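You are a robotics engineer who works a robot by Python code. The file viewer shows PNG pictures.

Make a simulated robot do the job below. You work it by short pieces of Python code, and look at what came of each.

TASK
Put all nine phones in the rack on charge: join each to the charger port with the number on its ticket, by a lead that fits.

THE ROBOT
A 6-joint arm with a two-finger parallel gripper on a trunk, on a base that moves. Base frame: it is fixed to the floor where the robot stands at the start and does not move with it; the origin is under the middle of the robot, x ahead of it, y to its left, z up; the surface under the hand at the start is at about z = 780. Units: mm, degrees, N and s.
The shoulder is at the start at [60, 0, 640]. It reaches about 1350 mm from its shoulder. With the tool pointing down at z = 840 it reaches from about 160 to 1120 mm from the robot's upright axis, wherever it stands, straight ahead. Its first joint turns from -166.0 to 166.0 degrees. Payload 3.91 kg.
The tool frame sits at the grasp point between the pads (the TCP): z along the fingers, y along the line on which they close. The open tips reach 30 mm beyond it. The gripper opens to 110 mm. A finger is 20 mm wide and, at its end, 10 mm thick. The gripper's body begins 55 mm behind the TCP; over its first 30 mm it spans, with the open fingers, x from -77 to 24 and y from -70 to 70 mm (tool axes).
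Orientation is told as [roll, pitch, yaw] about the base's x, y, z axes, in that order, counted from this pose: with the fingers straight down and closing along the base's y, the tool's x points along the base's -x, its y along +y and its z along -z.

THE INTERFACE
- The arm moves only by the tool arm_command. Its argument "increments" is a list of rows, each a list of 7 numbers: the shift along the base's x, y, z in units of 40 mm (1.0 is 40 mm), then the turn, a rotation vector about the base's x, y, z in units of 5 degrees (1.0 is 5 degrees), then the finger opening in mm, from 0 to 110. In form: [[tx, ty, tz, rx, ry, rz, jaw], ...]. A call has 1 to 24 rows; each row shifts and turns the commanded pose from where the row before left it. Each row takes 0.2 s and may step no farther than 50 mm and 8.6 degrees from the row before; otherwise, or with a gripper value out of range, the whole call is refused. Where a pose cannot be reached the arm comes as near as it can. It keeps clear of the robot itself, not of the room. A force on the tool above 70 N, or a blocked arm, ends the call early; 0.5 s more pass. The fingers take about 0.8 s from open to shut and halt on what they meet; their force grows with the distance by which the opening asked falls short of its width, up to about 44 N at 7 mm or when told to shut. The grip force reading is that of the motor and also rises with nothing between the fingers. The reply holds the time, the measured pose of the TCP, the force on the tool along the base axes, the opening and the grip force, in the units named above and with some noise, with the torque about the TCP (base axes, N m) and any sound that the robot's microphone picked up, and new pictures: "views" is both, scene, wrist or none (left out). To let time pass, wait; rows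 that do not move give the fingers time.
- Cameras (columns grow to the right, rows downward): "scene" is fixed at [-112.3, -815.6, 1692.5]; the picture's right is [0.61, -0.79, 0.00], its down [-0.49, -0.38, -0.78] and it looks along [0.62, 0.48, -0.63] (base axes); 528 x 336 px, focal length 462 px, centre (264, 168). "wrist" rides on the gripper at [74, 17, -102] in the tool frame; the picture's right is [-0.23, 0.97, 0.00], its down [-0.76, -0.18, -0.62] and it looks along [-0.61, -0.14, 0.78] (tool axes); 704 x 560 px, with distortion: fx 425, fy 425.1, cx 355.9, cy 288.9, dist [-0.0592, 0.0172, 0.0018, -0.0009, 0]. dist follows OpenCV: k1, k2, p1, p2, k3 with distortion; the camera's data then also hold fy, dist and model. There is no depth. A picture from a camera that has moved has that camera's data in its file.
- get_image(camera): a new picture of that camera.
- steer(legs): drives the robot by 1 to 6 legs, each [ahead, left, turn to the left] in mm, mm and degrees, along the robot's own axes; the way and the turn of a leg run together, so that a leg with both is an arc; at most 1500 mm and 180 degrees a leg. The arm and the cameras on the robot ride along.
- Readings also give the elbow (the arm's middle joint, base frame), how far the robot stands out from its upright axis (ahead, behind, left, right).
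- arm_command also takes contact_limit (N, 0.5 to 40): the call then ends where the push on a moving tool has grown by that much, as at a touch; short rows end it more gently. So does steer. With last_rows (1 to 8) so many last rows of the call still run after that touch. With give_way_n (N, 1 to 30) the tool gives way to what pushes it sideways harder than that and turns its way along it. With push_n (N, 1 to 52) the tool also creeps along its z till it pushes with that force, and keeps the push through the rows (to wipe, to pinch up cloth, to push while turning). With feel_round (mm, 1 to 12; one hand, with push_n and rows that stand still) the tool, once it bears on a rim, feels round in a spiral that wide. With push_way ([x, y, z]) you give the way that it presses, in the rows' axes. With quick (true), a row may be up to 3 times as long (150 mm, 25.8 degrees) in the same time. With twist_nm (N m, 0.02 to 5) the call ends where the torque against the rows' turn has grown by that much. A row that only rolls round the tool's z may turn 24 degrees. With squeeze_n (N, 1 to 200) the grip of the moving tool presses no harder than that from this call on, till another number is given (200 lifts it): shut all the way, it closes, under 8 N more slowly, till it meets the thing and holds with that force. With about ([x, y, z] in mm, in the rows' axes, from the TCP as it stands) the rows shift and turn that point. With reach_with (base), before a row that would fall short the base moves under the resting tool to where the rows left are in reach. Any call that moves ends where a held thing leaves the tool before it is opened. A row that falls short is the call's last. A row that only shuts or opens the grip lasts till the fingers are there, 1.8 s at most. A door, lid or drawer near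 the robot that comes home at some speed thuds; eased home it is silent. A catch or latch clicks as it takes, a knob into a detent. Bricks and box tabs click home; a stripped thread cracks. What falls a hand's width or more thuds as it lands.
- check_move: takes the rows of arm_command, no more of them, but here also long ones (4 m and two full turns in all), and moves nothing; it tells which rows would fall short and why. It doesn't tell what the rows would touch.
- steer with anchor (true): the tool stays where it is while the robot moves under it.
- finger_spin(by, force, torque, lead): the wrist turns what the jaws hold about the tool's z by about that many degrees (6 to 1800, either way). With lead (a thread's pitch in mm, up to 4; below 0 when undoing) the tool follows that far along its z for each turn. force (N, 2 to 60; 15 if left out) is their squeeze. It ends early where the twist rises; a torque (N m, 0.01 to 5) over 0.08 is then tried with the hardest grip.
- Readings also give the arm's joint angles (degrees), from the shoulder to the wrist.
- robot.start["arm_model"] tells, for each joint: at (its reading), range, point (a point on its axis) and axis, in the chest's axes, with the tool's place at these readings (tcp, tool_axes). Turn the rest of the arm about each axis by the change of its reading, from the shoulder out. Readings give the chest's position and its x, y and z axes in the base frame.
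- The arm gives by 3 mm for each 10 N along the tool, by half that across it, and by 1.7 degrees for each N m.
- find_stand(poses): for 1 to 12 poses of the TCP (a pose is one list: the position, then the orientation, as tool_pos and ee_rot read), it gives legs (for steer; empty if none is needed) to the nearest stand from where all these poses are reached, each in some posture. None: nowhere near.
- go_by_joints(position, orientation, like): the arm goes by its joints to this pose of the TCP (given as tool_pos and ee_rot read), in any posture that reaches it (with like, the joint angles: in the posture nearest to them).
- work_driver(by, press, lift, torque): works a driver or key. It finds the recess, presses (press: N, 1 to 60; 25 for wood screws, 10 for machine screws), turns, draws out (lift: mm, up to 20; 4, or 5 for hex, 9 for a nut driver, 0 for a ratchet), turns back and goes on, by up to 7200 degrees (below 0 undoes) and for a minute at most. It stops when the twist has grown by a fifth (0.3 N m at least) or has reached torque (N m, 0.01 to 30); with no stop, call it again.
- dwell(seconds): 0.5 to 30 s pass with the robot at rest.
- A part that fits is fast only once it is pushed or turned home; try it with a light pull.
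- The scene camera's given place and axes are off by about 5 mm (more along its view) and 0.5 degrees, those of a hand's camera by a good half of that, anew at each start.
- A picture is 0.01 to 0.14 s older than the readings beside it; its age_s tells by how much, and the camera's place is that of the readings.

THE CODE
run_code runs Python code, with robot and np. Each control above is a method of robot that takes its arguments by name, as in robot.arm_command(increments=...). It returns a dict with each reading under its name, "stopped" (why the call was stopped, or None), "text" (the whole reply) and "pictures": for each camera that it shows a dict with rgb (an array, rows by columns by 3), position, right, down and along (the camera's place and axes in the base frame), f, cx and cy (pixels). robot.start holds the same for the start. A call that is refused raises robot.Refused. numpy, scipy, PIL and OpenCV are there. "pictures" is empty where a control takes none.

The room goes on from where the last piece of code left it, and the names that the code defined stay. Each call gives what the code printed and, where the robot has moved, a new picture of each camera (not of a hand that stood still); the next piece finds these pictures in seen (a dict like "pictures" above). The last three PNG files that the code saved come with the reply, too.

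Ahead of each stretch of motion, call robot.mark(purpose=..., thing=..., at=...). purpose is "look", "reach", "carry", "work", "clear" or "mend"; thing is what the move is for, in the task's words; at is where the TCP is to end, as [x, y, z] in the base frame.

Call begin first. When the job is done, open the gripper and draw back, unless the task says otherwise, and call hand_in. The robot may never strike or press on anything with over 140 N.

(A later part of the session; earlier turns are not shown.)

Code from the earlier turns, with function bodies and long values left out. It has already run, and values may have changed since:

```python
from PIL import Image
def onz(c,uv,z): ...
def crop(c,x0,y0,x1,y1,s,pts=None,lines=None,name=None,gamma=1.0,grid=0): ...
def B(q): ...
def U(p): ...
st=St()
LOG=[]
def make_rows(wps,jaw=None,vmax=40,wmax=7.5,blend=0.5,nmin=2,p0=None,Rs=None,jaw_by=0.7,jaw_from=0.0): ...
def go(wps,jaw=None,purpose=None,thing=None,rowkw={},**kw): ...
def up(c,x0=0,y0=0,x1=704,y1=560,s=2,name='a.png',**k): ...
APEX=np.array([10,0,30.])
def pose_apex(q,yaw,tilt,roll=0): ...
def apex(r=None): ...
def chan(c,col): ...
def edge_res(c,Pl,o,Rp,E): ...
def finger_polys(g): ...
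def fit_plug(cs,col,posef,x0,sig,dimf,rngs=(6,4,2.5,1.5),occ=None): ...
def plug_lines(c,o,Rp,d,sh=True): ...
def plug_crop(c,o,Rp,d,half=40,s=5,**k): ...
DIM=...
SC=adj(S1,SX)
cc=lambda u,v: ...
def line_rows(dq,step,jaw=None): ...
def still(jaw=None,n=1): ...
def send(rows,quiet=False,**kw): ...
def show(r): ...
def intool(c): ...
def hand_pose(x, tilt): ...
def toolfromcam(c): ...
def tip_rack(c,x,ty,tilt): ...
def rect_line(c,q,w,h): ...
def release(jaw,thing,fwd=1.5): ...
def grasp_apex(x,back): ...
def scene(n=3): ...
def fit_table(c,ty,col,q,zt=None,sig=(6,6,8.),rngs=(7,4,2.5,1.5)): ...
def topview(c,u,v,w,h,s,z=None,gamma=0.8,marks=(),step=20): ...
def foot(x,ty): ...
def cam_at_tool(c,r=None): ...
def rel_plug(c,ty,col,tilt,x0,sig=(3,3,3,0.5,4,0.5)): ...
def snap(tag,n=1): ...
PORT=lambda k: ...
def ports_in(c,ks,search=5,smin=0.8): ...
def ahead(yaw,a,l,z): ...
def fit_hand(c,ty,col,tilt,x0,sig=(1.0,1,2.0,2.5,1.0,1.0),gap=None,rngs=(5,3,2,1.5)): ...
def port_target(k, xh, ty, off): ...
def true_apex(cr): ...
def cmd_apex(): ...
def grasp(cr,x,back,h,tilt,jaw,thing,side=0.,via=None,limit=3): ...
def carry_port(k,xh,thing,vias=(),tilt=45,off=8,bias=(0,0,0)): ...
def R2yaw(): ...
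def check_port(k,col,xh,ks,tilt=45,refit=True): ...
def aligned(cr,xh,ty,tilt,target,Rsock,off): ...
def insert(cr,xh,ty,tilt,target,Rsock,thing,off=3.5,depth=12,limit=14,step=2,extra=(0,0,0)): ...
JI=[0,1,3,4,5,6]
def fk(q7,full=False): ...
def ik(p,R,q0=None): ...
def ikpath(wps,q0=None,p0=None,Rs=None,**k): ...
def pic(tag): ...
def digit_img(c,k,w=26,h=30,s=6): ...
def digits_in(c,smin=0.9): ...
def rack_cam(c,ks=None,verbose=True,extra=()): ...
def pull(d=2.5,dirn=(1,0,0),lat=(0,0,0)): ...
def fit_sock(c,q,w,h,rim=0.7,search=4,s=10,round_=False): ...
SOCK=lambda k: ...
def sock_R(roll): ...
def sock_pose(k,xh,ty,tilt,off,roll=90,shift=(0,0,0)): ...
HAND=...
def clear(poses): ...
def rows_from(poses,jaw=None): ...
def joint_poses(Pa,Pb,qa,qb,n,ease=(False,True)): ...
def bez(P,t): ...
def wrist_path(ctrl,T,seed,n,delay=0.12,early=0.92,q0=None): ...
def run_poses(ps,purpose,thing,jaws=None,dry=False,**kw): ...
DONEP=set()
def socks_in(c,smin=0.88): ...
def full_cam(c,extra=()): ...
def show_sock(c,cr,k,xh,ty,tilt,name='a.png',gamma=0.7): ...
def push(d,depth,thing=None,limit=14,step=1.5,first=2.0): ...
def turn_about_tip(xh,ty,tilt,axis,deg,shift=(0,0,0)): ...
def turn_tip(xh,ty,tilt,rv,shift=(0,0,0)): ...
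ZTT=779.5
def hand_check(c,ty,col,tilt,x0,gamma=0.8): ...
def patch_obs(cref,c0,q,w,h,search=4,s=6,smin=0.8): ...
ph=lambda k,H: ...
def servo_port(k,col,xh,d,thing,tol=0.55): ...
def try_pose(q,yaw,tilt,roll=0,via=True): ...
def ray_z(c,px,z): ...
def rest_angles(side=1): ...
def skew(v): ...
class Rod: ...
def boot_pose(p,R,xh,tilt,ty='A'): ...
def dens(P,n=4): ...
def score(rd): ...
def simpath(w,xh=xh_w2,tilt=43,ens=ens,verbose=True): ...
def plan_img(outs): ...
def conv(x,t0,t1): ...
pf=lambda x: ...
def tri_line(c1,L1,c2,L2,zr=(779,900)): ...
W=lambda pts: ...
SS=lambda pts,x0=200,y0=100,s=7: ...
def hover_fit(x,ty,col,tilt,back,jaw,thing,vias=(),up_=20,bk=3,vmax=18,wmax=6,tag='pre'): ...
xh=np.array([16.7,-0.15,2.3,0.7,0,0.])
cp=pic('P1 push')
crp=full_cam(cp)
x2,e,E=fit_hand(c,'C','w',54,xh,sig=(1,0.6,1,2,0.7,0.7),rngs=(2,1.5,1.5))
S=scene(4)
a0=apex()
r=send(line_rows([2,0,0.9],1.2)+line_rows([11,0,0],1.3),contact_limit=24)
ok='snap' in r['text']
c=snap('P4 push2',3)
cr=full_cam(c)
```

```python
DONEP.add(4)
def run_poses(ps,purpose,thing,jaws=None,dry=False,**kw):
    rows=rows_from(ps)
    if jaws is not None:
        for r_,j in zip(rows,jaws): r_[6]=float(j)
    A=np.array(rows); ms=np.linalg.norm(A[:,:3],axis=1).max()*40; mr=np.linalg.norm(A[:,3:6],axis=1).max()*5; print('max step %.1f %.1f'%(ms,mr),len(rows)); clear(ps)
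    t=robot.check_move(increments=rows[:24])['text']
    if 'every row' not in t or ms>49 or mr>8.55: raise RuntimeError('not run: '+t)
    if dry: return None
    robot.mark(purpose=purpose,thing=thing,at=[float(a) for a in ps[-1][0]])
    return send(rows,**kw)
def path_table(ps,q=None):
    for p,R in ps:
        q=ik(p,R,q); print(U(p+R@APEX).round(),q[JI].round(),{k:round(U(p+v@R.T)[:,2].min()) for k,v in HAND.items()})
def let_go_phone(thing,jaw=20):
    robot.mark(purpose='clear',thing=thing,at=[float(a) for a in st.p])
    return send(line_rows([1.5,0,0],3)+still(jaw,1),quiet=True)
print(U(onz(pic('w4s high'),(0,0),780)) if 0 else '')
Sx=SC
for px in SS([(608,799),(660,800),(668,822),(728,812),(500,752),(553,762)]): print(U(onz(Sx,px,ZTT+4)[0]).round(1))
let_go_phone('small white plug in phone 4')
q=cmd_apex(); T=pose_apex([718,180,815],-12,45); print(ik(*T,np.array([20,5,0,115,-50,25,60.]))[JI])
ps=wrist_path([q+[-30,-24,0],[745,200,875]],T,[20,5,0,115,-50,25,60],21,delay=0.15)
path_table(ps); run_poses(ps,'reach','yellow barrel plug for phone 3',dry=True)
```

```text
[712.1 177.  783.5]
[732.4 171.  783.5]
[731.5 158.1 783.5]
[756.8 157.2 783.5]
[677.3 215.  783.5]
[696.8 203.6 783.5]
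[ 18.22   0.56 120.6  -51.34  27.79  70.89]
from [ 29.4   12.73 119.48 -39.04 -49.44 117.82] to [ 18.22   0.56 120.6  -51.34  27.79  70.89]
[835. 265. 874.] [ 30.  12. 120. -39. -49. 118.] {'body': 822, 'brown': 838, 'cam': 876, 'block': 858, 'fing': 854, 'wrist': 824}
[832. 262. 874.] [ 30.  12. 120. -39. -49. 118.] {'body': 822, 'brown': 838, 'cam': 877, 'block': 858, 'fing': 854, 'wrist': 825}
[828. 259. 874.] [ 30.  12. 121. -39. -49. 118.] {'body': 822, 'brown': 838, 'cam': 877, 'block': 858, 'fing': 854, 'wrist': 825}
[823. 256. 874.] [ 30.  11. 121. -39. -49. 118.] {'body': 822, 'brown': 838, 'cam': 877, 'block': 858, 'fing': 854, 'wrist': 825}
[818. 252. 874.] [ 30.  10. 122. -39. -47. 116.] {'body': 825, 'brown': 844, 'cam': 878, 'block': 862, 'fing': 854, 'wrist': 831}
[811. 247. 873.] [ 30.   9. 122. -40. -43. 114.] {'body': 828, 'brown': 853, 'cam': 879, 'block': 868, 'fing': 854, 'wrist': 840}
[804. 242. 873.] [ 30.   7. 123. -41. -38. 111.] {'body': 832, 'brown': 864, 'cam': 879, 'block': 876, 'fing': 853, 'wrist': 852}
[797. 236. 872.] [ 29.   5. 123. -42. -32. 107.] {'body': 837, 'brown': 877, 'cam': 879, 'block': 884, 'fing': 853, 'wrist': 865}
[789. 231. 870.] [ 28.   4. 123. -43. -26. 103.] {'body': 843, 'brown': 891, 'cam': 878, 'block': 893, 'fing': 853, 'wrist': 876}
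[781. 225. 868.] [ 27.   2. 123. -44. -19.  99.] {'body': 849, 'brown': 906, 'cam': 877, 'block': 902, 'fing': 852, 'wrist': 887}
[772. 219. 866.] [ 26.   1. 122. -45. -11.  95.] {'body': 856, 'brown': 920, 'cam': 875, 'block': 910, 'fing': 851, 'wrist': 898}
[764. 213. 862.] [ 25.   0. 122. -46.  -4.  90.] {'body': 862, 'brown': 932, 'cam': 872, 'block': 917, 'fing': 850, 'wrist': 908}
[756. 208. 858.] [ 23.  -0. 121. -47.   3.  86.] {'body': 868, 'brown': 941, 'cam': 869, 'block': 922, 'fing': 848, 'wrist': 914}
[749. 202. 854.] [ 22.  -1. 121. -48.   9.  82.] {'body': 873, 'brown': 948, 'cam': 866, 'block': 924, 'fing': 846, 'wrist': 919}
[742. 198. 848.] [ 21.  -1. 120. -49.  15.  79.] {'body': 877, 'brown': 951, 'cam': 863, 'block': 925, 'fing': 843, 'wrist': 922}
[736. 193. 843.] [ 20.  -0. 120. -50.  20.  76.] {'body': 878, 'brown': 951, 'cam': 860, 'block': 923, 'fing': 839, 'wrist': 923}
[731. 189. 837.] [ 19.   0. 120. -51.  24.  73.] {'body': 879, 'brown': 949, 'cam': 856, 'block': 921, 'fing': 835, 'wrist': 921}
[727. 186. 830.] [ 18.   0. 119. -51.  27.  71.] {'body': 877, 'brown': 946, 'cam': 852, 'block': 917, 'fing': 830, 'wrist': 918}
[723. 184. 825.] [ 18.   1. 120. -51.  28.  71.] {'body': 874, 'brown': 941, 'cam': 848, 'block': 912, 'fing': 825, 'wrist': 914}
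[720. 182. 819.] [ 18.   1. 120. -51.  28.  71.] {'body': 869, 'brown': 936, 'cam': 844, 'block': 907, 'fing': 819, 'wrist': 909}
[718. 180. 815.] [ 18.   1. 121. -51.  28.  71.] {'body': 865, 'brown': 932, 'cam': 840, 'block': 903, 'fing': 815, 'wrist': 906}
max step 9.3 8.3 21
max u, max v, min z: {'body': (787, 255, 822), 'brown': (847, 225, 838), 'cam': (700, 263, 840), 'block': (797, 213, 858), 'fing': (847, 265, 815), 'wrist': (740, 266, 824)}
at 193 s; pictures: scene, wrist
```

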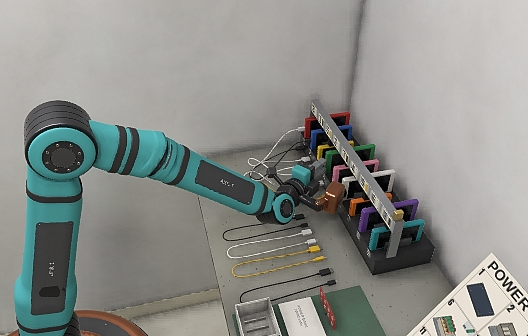

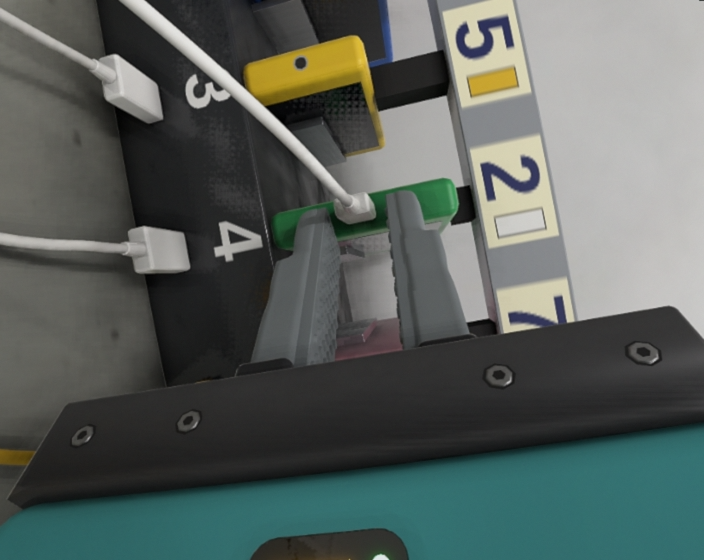

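```python
T=pose_apex([714,178,810],-15,45)
ps=wrist_path([q0_:=cmd_apex()+[-30,-24,0],[740,198,872]],T,[20,5,0,115,-50,25,60],22,delay=0.15)
th='yellow lead from port 5, barrel plug for phone 3'
r=run_poses(ps,'reach',th,jaws=[20]*8+[15]*14)
c=snap('y2s pre',4); cr=full_cam(c)
x,e,L=fit_table(cr,'R','y',[733,171,-16],zt=ZTT); print(x,e,true_apex(cr))
xk,e,Lk=fit_table(cr,'A','k',[756,159,0],zt=ZTT); print(xk,e)
up(c,250,70,470,250,6,lines=L+Lk,gamma=0.8)
Image.fromarray(topview(cr,720,180,140,130,7,marks=[foot(x,'R'),foot(xk,'A')])).save('tv.png')
S=scene(3); crop(S,200,100,360,260,7,name='s3.png');
```

```text
from [ 29.4   12.73 119.48 -39.04 -49.44 117.82] to [ 17.54   0.8  120.92 -53.69  29.94  75.76]
max step 9.2 7.9 22
max u, max v, min z: {'body': (787, 257, 822), 'brown': (847, 224, 838), 'cam': (700, 263, 835), 'block': (797, 214, 858), 'fing': (847, 265, 810), 'wrist': (740, 271, 824)}
t 198.0 | apex [713.48 178.64 810.34] err [-0.54  0.75  0.32] rot err [-0.09 -0.08 -0.27] | F [0.86 0.52 0.5 ] T [-0.01 -0.03  0.01] gap 14.8 gf 0.1 J [17.5, 0.4, 0.0, 121.0, -53.7, 30.1, 75.9]
sockets []
ports [8, 9] digits [4, 5, 8, 9] corr [1.31 0.88 0.56] [ 0.17 -0.14  0.21] maxres 0.17
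[731.77 170.8  -18.55] (0.15, 56) [714.87 179.66 810.92]
[756.52 158.85  -0.42] (0.18, 68)
at 198 s; pictures: scene, wrist, a.png, tv.png, s3.png
```

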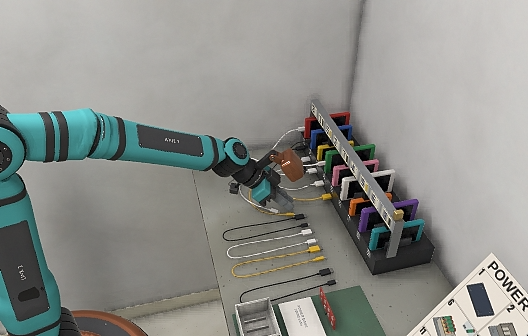

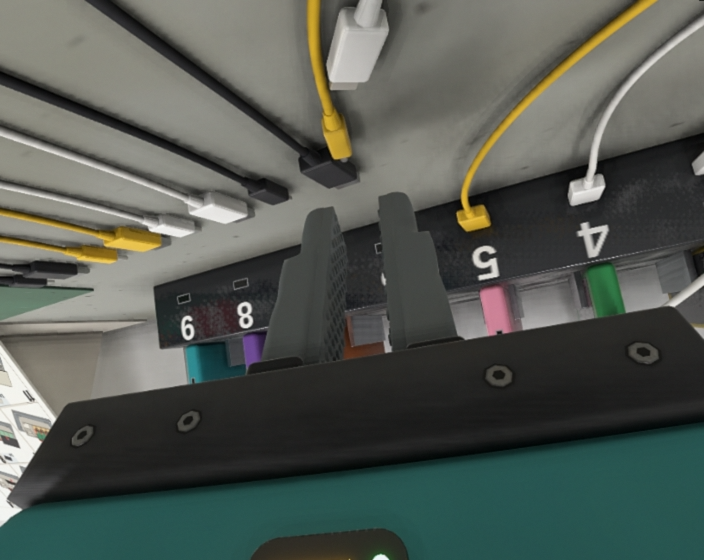

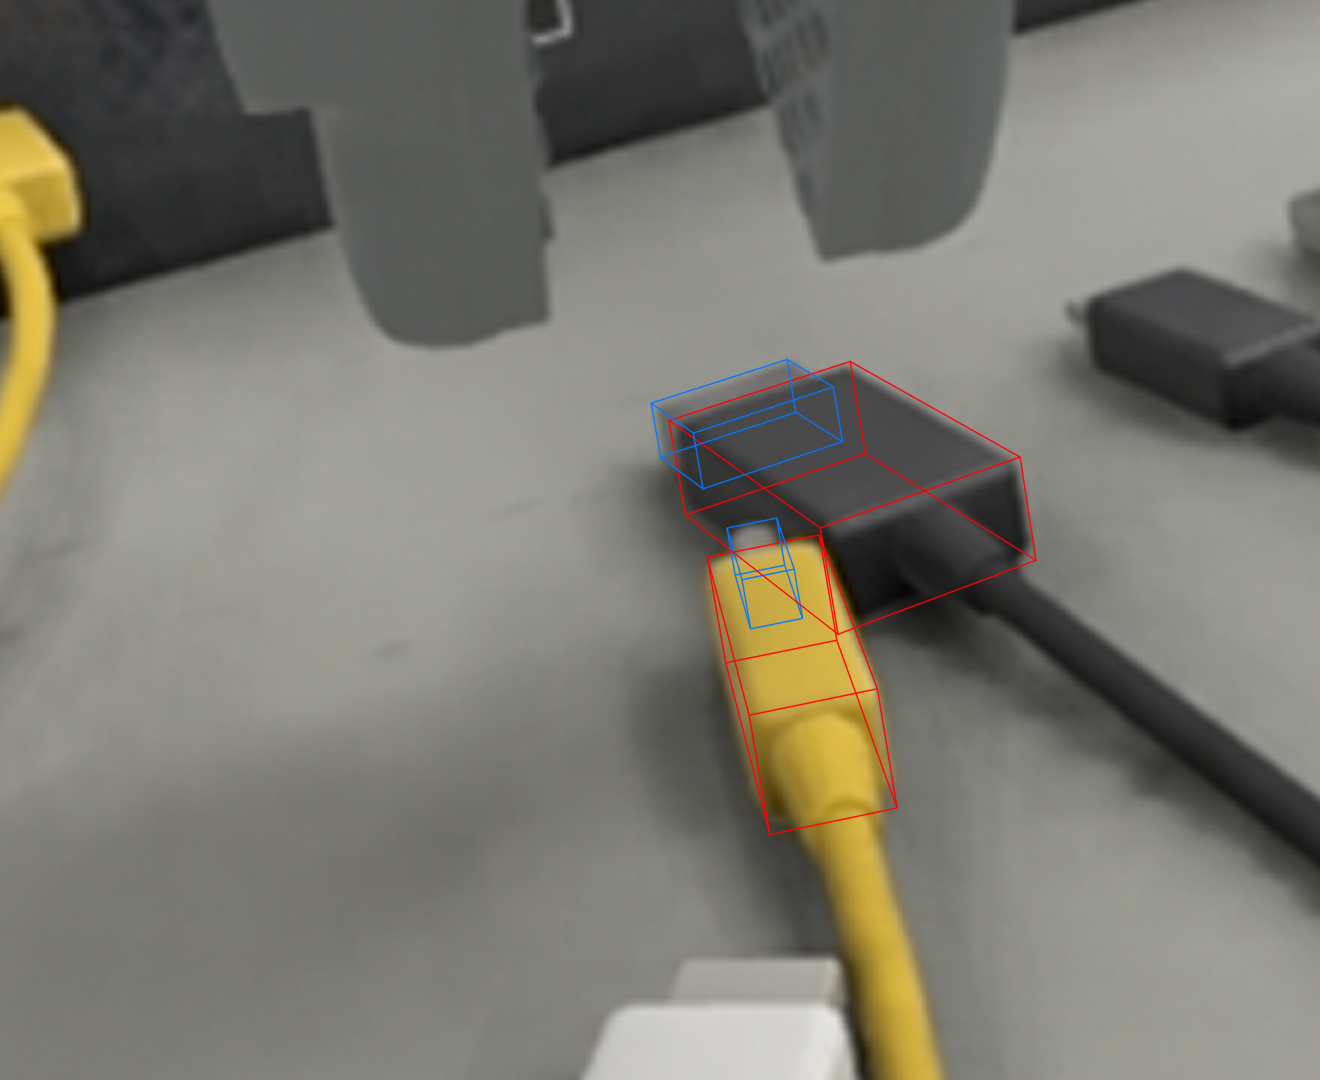

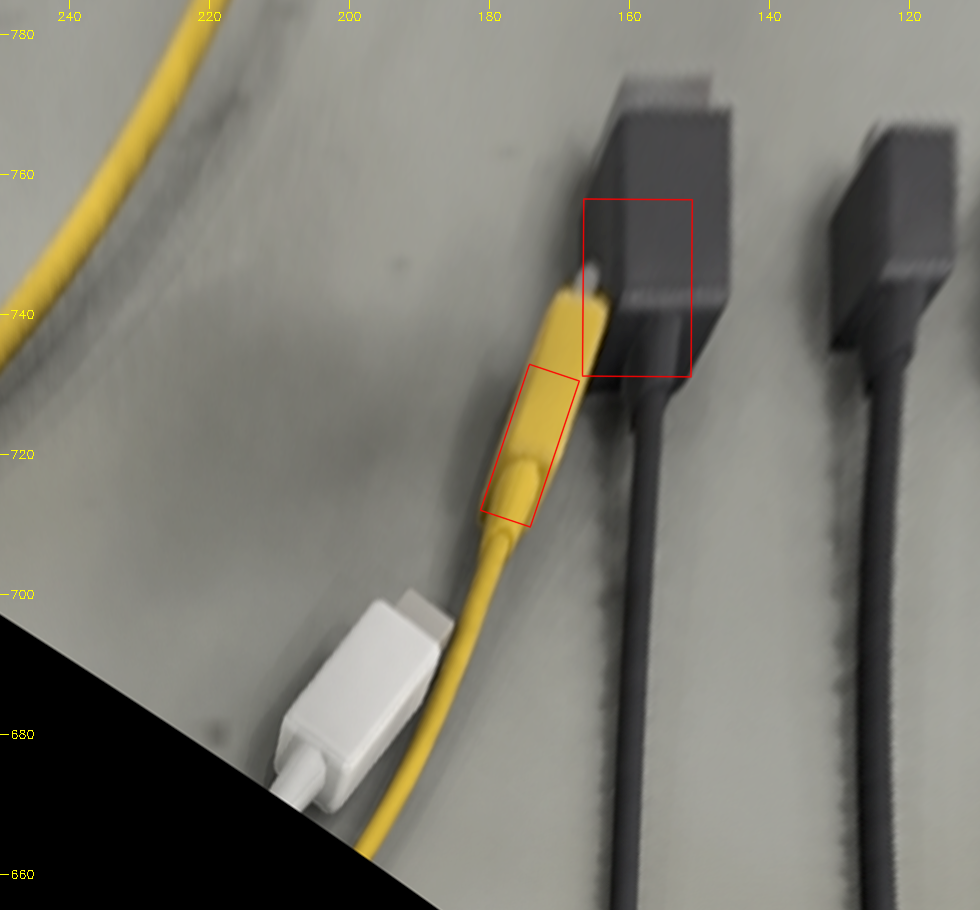

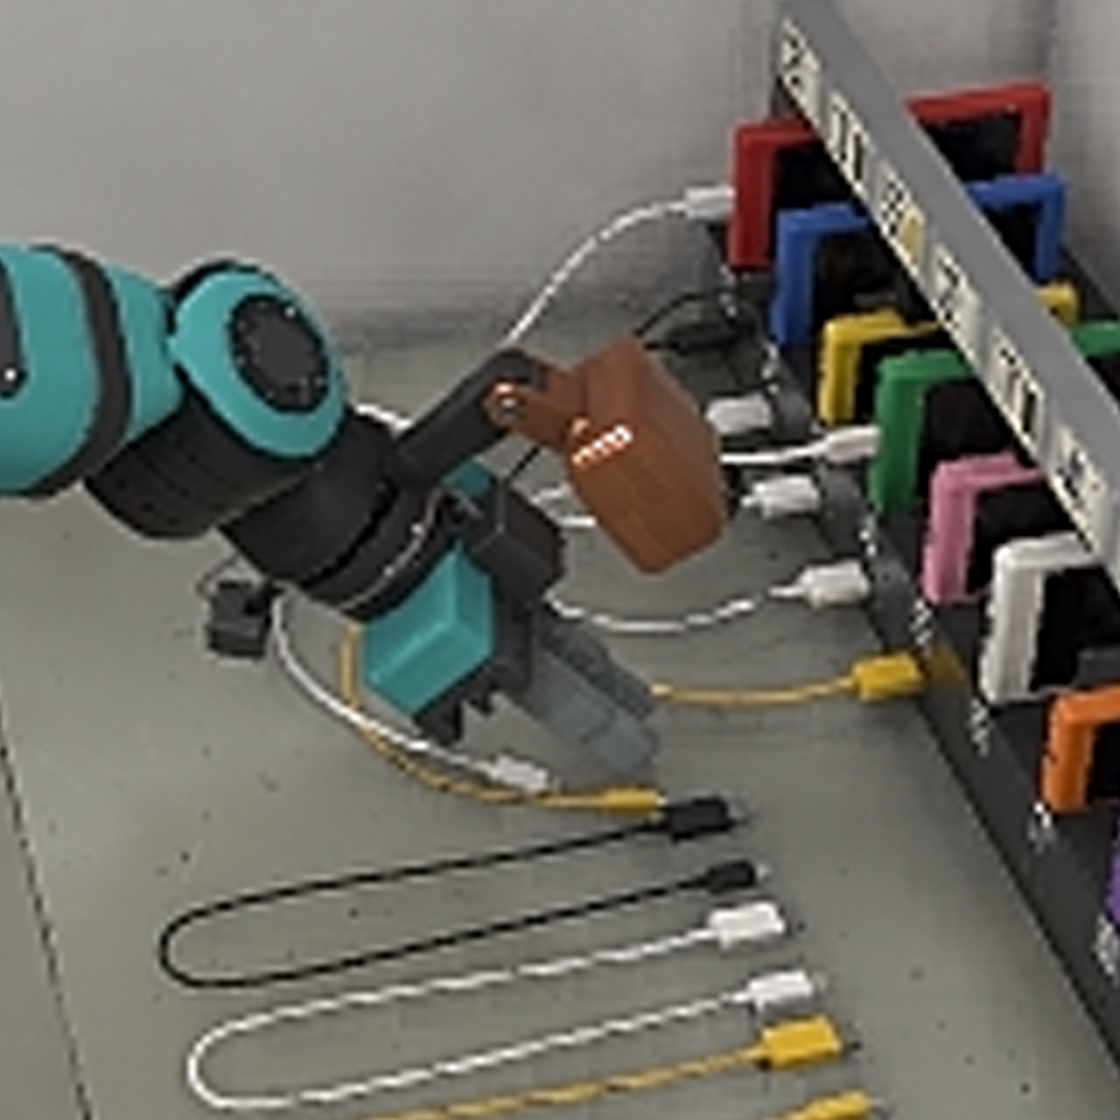

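```python
r=grasp(cr,x,17,1.8,45,12.5,th,side=0.3)
c=snap('y2s low',3); cr=full_cam(c)
x2,e,L=fit_table(cr,'R','y',x,zt=ZTT,rngs=(3,2,1.5)); print(x2,e,'apex',true_apex(cr),'want',grasp_apex(x,17))
up(c,290,150,420,260,8,lines=L,gamma=0.8)
if not r['stopped'] and np.linalg.norm((true_apex(cr)-grasp_apex(x2,17))[:2])<2.5:
    r=send(still(0,2)); c=snap('y2s grip',4); xh=hand_check(c,'R','y',45,[17,0,2,0,0,0])
```

```text
t 200.1 | apex [714.29 175.35 782.19] err [-0.51  0.57  1.84] rot err [-0.1   0.14  0.  ] | F [ 0.57 -1.08  2.2 ] T [-0.1  -0.02  0.01] gap 12.7 gf 0.2 J [17.1, 2.3, 0.0, 122.2, -58.6, 31.0, 83.8]
sockets []
ports [8] digits [4, 5, 9] corr [1.36 1.39 0.14] [ 0.15 -0.02  0.24] maxres 0.14
[732.8  170.91 -17.65] (0.13, 46) apex [715.68 176.86 782.33] want [715.65 176.21 779.6 ]
t 200.9 | apex [713.43 175.03 781.77] err [-1.35  0.18  1.44] rot err [-0.07  0.23  0.2 ] | F [0.12 0.84 1.7 ] T [ 0.   -0.05  0.01] gap 6.6 gf 44.4 J [17.1, 2.3, 0.0, 122.3, -58.8, 31.0, 84.0]
    mean force: [0.1, -0.46, 2.41]
hand [17.   -0.15  1.96  0.17 -0.12  0.03] (0.05, 10)
at 201 s; pictures: scene, wrist, a.png
```

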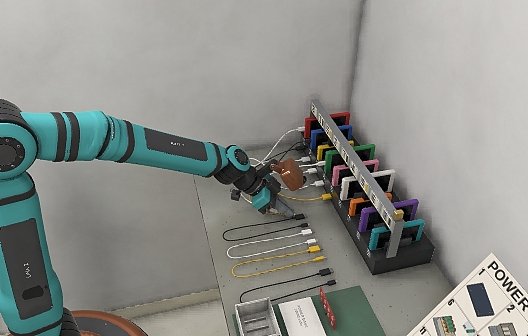

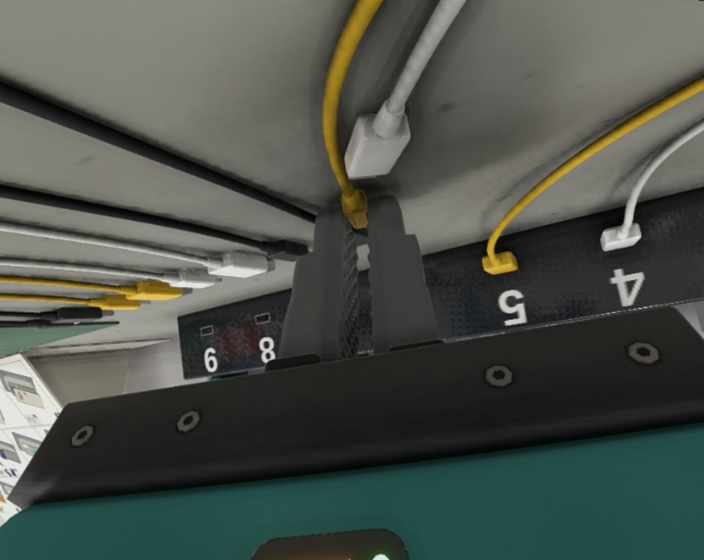

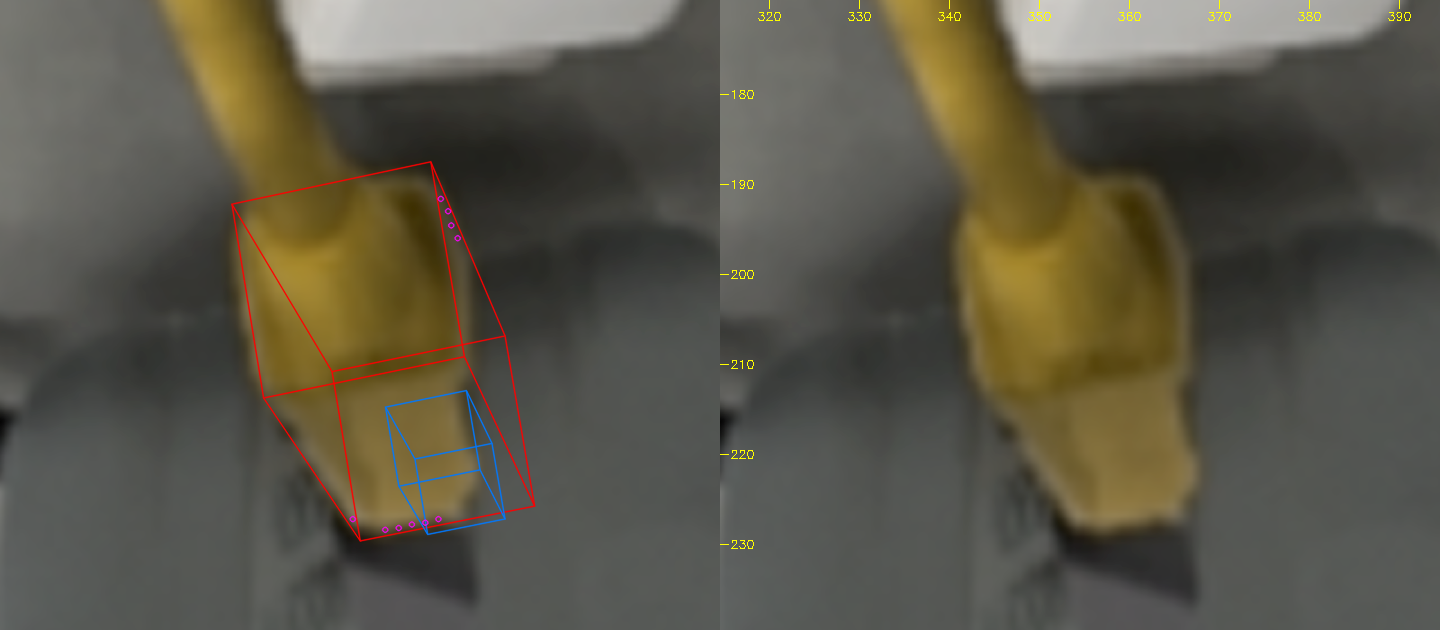

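```python
xh=np.array([18.0,-0.2,1.6,0,0,0])
T=sock_pose(3,xh,'R',45,14,roll=0); ta=U(T[0]+T[1]@APEX); print(ta,SOCK(3))
q=cmd_apex()
w=[pose_apex(q+[0,3,25],-17,45),pose_apex([745,225,865],-8,45),pose_apex([792,305,885],0,45),pose_apex(ta+[-10,0,4],0,45),T]
rows,ps=make_rows(w,vmax=18,wmax=5,blend=0.9)
r=run_poses(ps,'carry',th)
c=snap('P3 pre',4); cr=full_cam(c)
x2,e,E=fit_hand(c,'R','y',45,xh,sig=(0.3,0.6,1,2,0.7,0.7),rngs=(3,2,1.5,1.5)); print(x2,e)
show_sock(c,cr,3,x2,'R',45)
S=scene(3); crop(S,200,100,360,260,7,name='s3.png');
```

```text
[813.8  327.61 860.6 ] [854.3 327.2 862.2]
max step 18.2 2.0 15
max u, max v, min z: {'body': (778, 380, 837), 'brown': (848, 364, 903), 'cam': (684, 360, 812), 'block': (791, 344, 874), 'fing': (828, 348, 787), 'wrist': (737, 378, 878)}
t 204.4 | apex [814.3  328.27 861.82] err [0.5  0.71 1.22] rot err [-0.14  0.    0.06] | F [ 0.1  0.7 -0.1] T [-0.   -0.01 -0.02] gap 6.6 gf 43.8 J [11.5, 10.1, 0.0, 103.6, -38.8, 29.7, 53.7]
sockets [5, 6]
ports [] digits [1, 2, 3, 5] corr [-0.29  1.39 -0.06] [ 0.09 -0.08  0.1 ] maxres 0.26
[18.   -0.2   1.76 -0.02 -0.    0.  ] (0.05, 4)
to go [13.75 -2.27 -1.37] axis [ 1. -0.  0.]
at 204 s; pictures: scene, wrist, a.png, s3.png
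```

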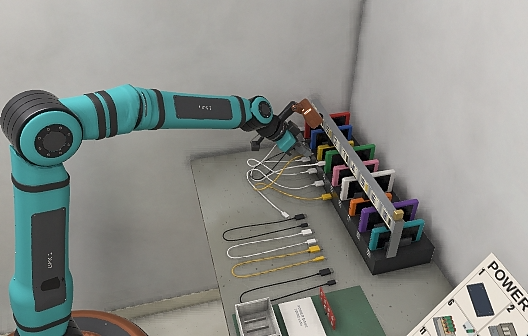

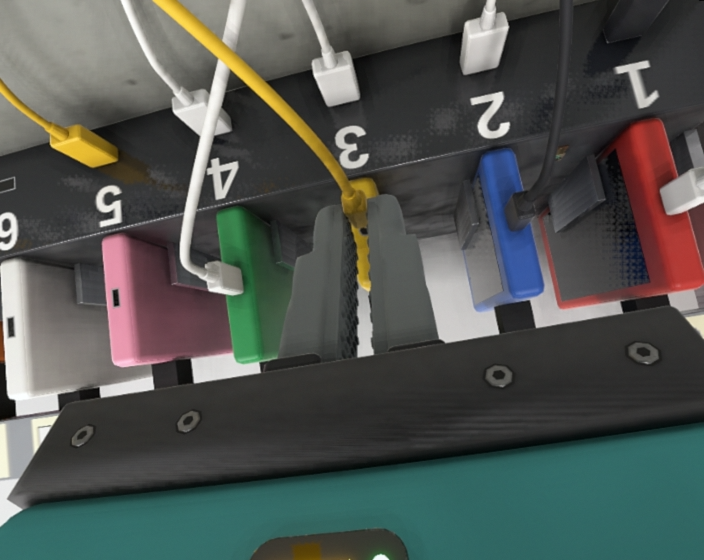

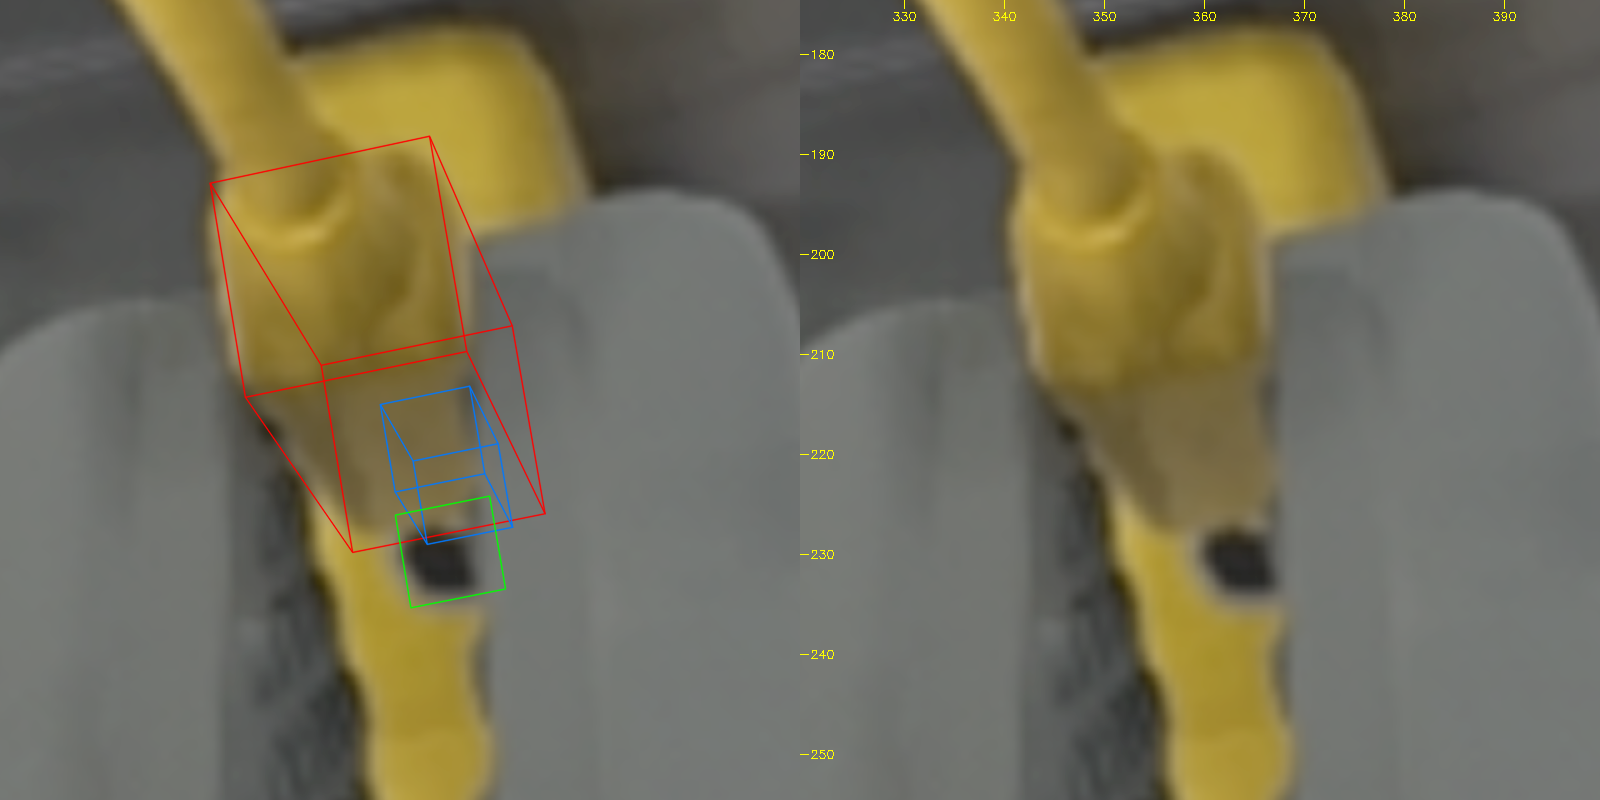

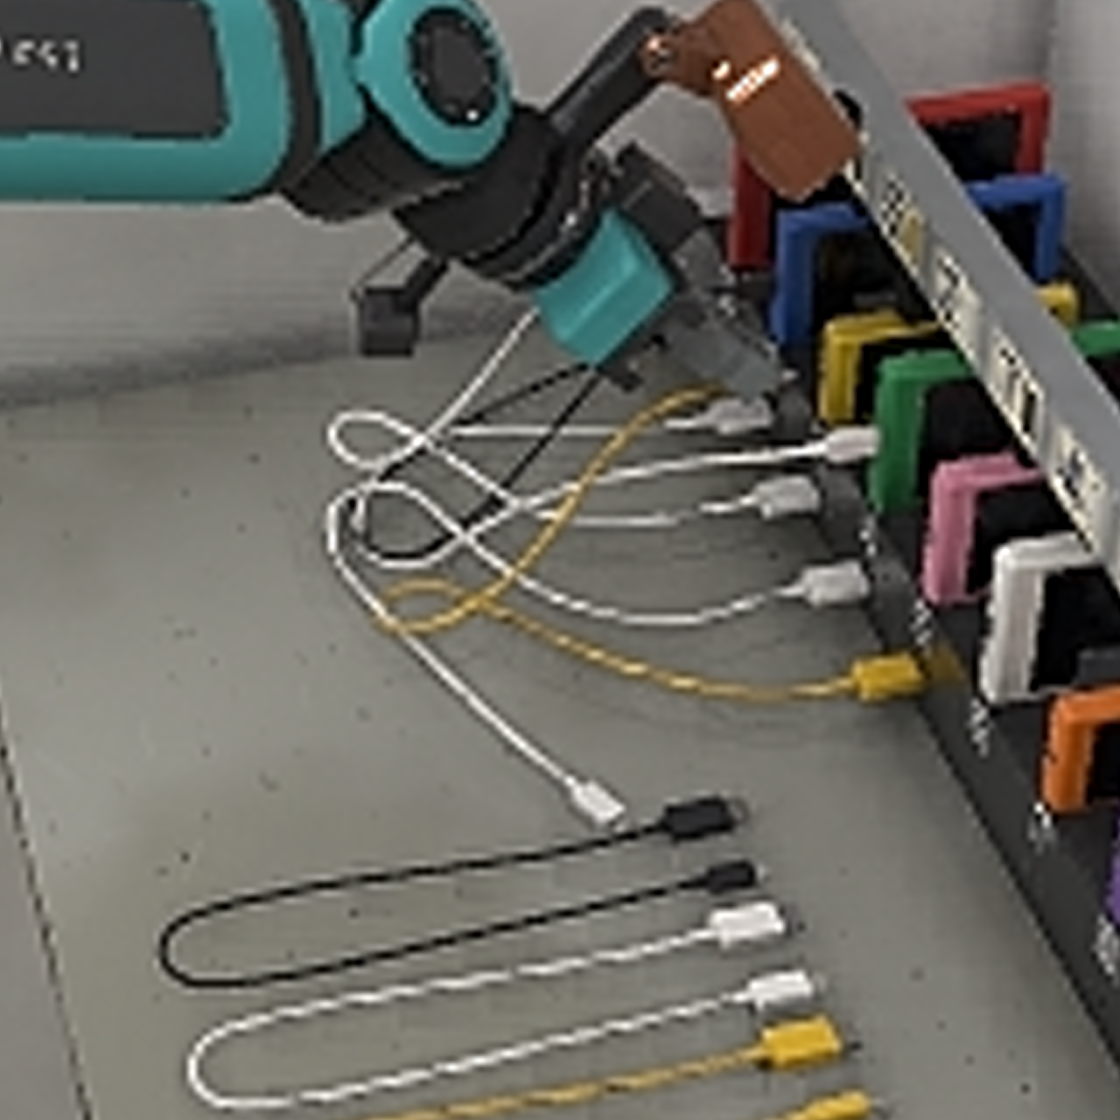

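```python
xh=np.array([18.0,-0.2,1.6,-0.3,0,0])
T=aligned(cr,xh,'R',45,SOCK(3),sock_R(0),5)
r=go([T],purpose='work',thing='yellow barrel plug into phone 3',rowkw=dict(vmax=4,wmax=2),contact_limit=6)
c=snap('P3 near',4); cr=full_cam(c)
show_sock(c,cr,3,xh,'R',45)
```

```text
t 205.6 | apex [822.11 327.24 859.47] err [-0.41  1.89  0.2 ] rot err [-0.14  0.1   0.16] | F [-0.23  0.96 -0.2 ] T [-0.01  0.    0.03] gap 6.6 gf 43.7 J [11.9, 10.8, 0.0, 102.8, -38.3, 29.4, 53.0]
sockets [5]
ports [] digits [1, 2, 3, 4, 5] corr [0.42 0.79 0.64] [ 0.08 -0.09  0.04] maxres 0.25
to go [ 5.24 -0.63  0.38] axis [ 1. -0. -0.]
at 206 s; pictures: scene, wrist, a.png
```

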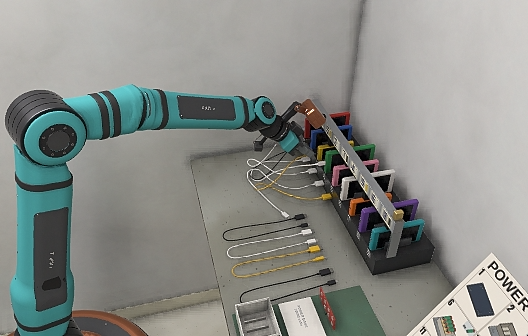

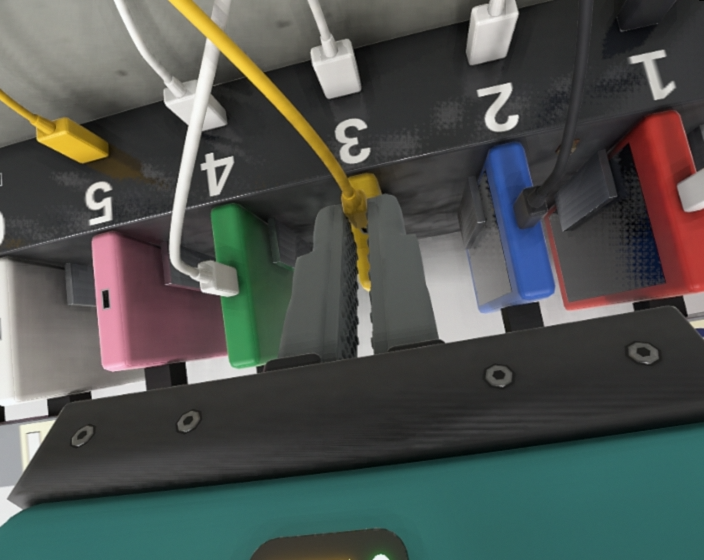

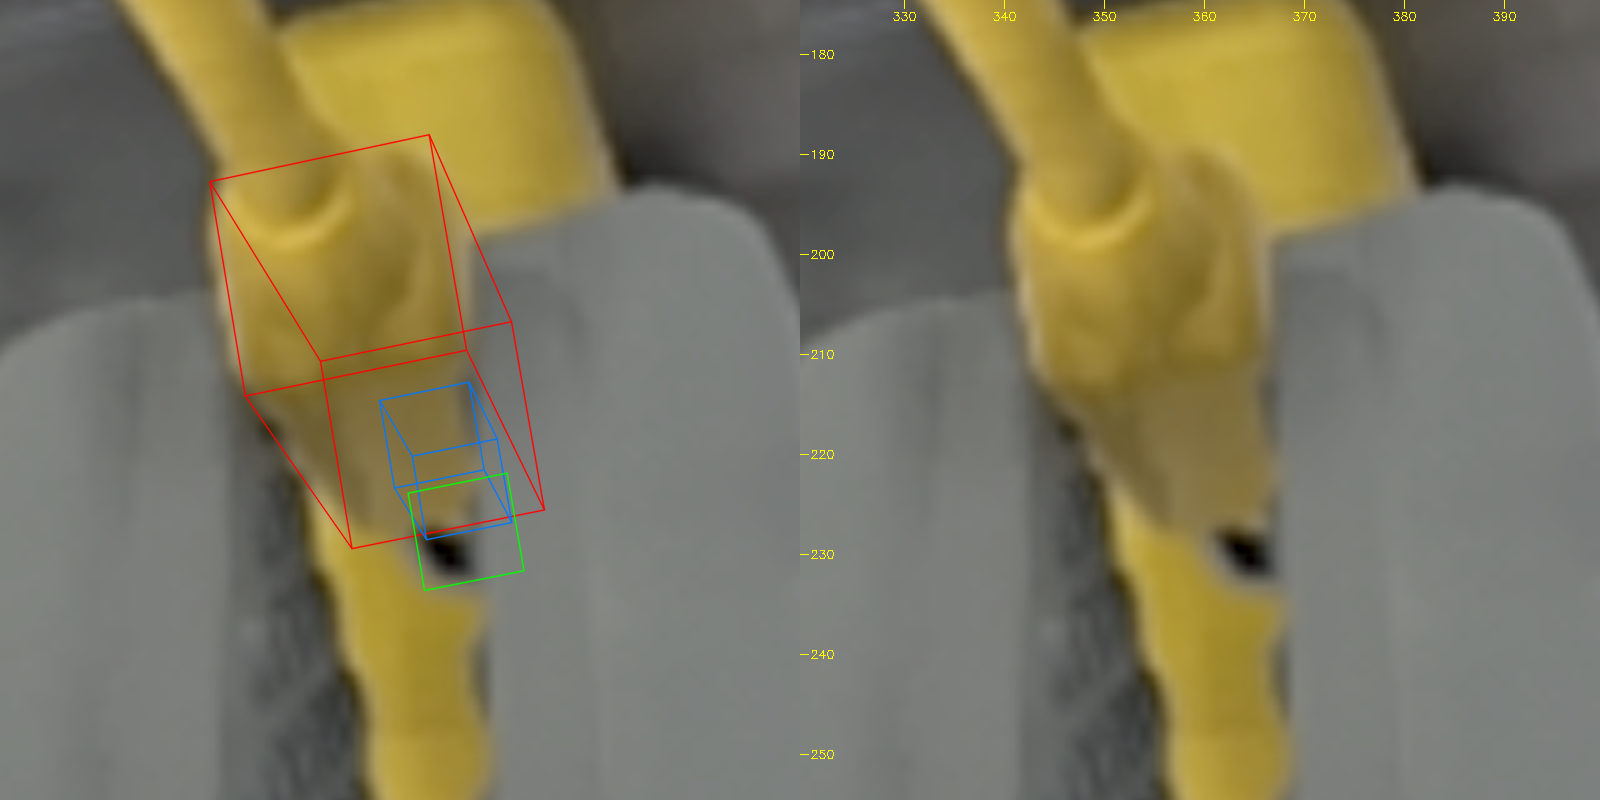

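```python
def push_phone(k,ty,xh,tilt,d,thing,limit=21,depth=None):
    ok=push(np.array(d,float),depth or DIM[ty]['sl']+8,thing,limit=limit,step=1.6,first=2.2)
    c=snap('P%d push'%k,3); cr=full_cam(c); print(ok,'to go',SOCK(k)-tip_rack(cr,xh,ty,tilt)[0])
    if ok:
        robot.mark(purpose='work',thing='light pull on the plug in phone %d'%k,at=[float(a) for a in st.p]); print('held',pull(3.0))
    return ok,c,cr
ok,c,cr=push_phone(3,'R',xh,45,[5.2,-0.75,0.3],'yellow barrel plug into phone 3',limit=19)
```

```text
t 209.4 | apex [838.08 325.52 860.92] err [0.   0.63 1.5 ] rot err [0.43 0.7  0.52] | F [-4.78  3.65  0.2 ] T [0.09 0.11 0.13] gap 6.6 gf 43.7 J [12.7, 12.0, 0.0, 101.1, -35.3, 29.5, 49.9]
    heard: snap | stopped in row 15: the force on the tool changed by as much as was asked; the commanded pose now lies on the row's line, as far along as the tool got
moved [15.98 -1.72  1.45]
sockets [5]
ports [] digits [1, 2, 3, 4, 5] corr [-1.57  2.14 -0.2 ] [-0.01 -0.02 -0.09] maxres 0.38
True to go [-8.73 -0.28  0.1 ]
t 210.2 | apex [837.93 326.5  859.82] err [ 2.46  1.59 -0.4 ] rot err [ 0.28 -0.1  -0.12] | F [ 3.24  2.84 -2.4 ] T [0.08 0.01 0.09] gap 6.6 gf 44.2 J [12.5, 11.8, 0.0, 101.6, -37.8, 29.0, 52.5]
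    mean force: [4.09, 0.77, -1.53]
pull moved [-0.15  0.99 -1.1 ]
held True
at 210 s; pictures: scene, wrist
```

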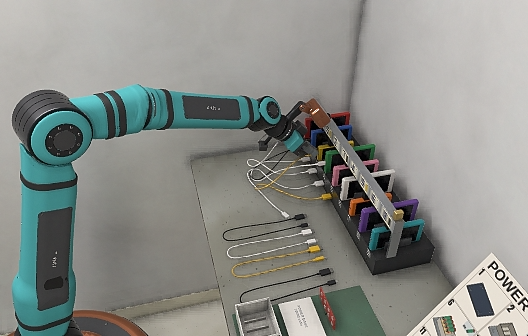

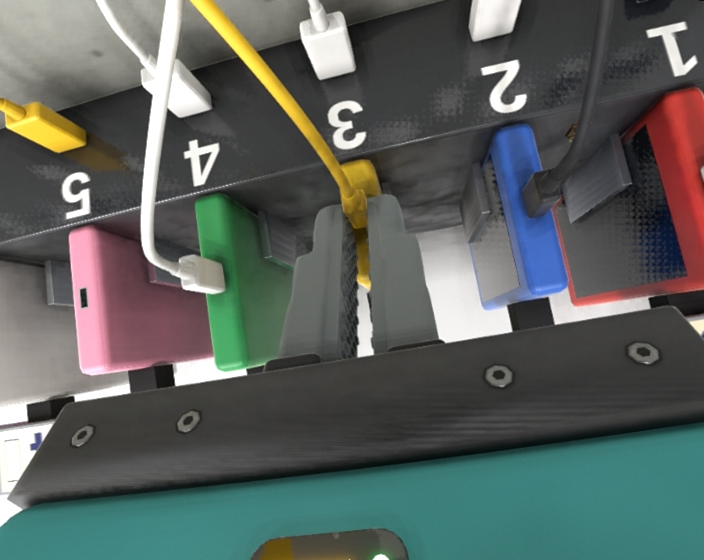

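```python
DONEP.add(3)
release(16.5,'yellow barrel plug in phone 3',fwd=2)
q=cmd_apex(); th='black lead for port 7, small plug for phone 5'
c,cr,x=hover_fit(np.array([755.7,125,0.]),'M','k',54,16,16.5,th,vias=[pose_apex(q+[-14,-1,20],0,45),pose_apex([790,260,895],0,47),pose_apex([748,150,850],0,52)],vmax=26,up_=22,bk=4)
S=scene(3); crop(S,200,100,360,260,7,name='s3.png');
```

```text
max step 24.9 1.0 13
max u, max v, min z: {'body': (796, 377, 842), 'brown': (866, 361, 919), 'cam': (702, 357, 804), 'block': (809, 341, 883), 'fing': (847, 345, 803), 'wrist': (755, 375, 871)}
t 214.2 | apex [732.43 125.37 804.08] err [-3.14  0.28  1.18] rot err [-0.   0.3  0.3] | F [-0.12  0.16 -0.3 ] T [-0.    0.02 -0.05] gap 16.3 gf 0.1 J [27.3, -1.0, 0.0, 126.6, -84.1, 8.0, 89.9]
sockets [5, 9]
ports [8, 9] digits [4, 5, 8, 9] corr [ 2.43  0.17 -0.39] [0.08 0.06 0.01] maxres 0.24
plug [758.51 124.42   1.17] (0.25, 49) apex [734.83 125.57 803.68] cmd [735.7 125.  803. ]
at 214 s; pictures: scene, wrist, a.png, s3.png
```

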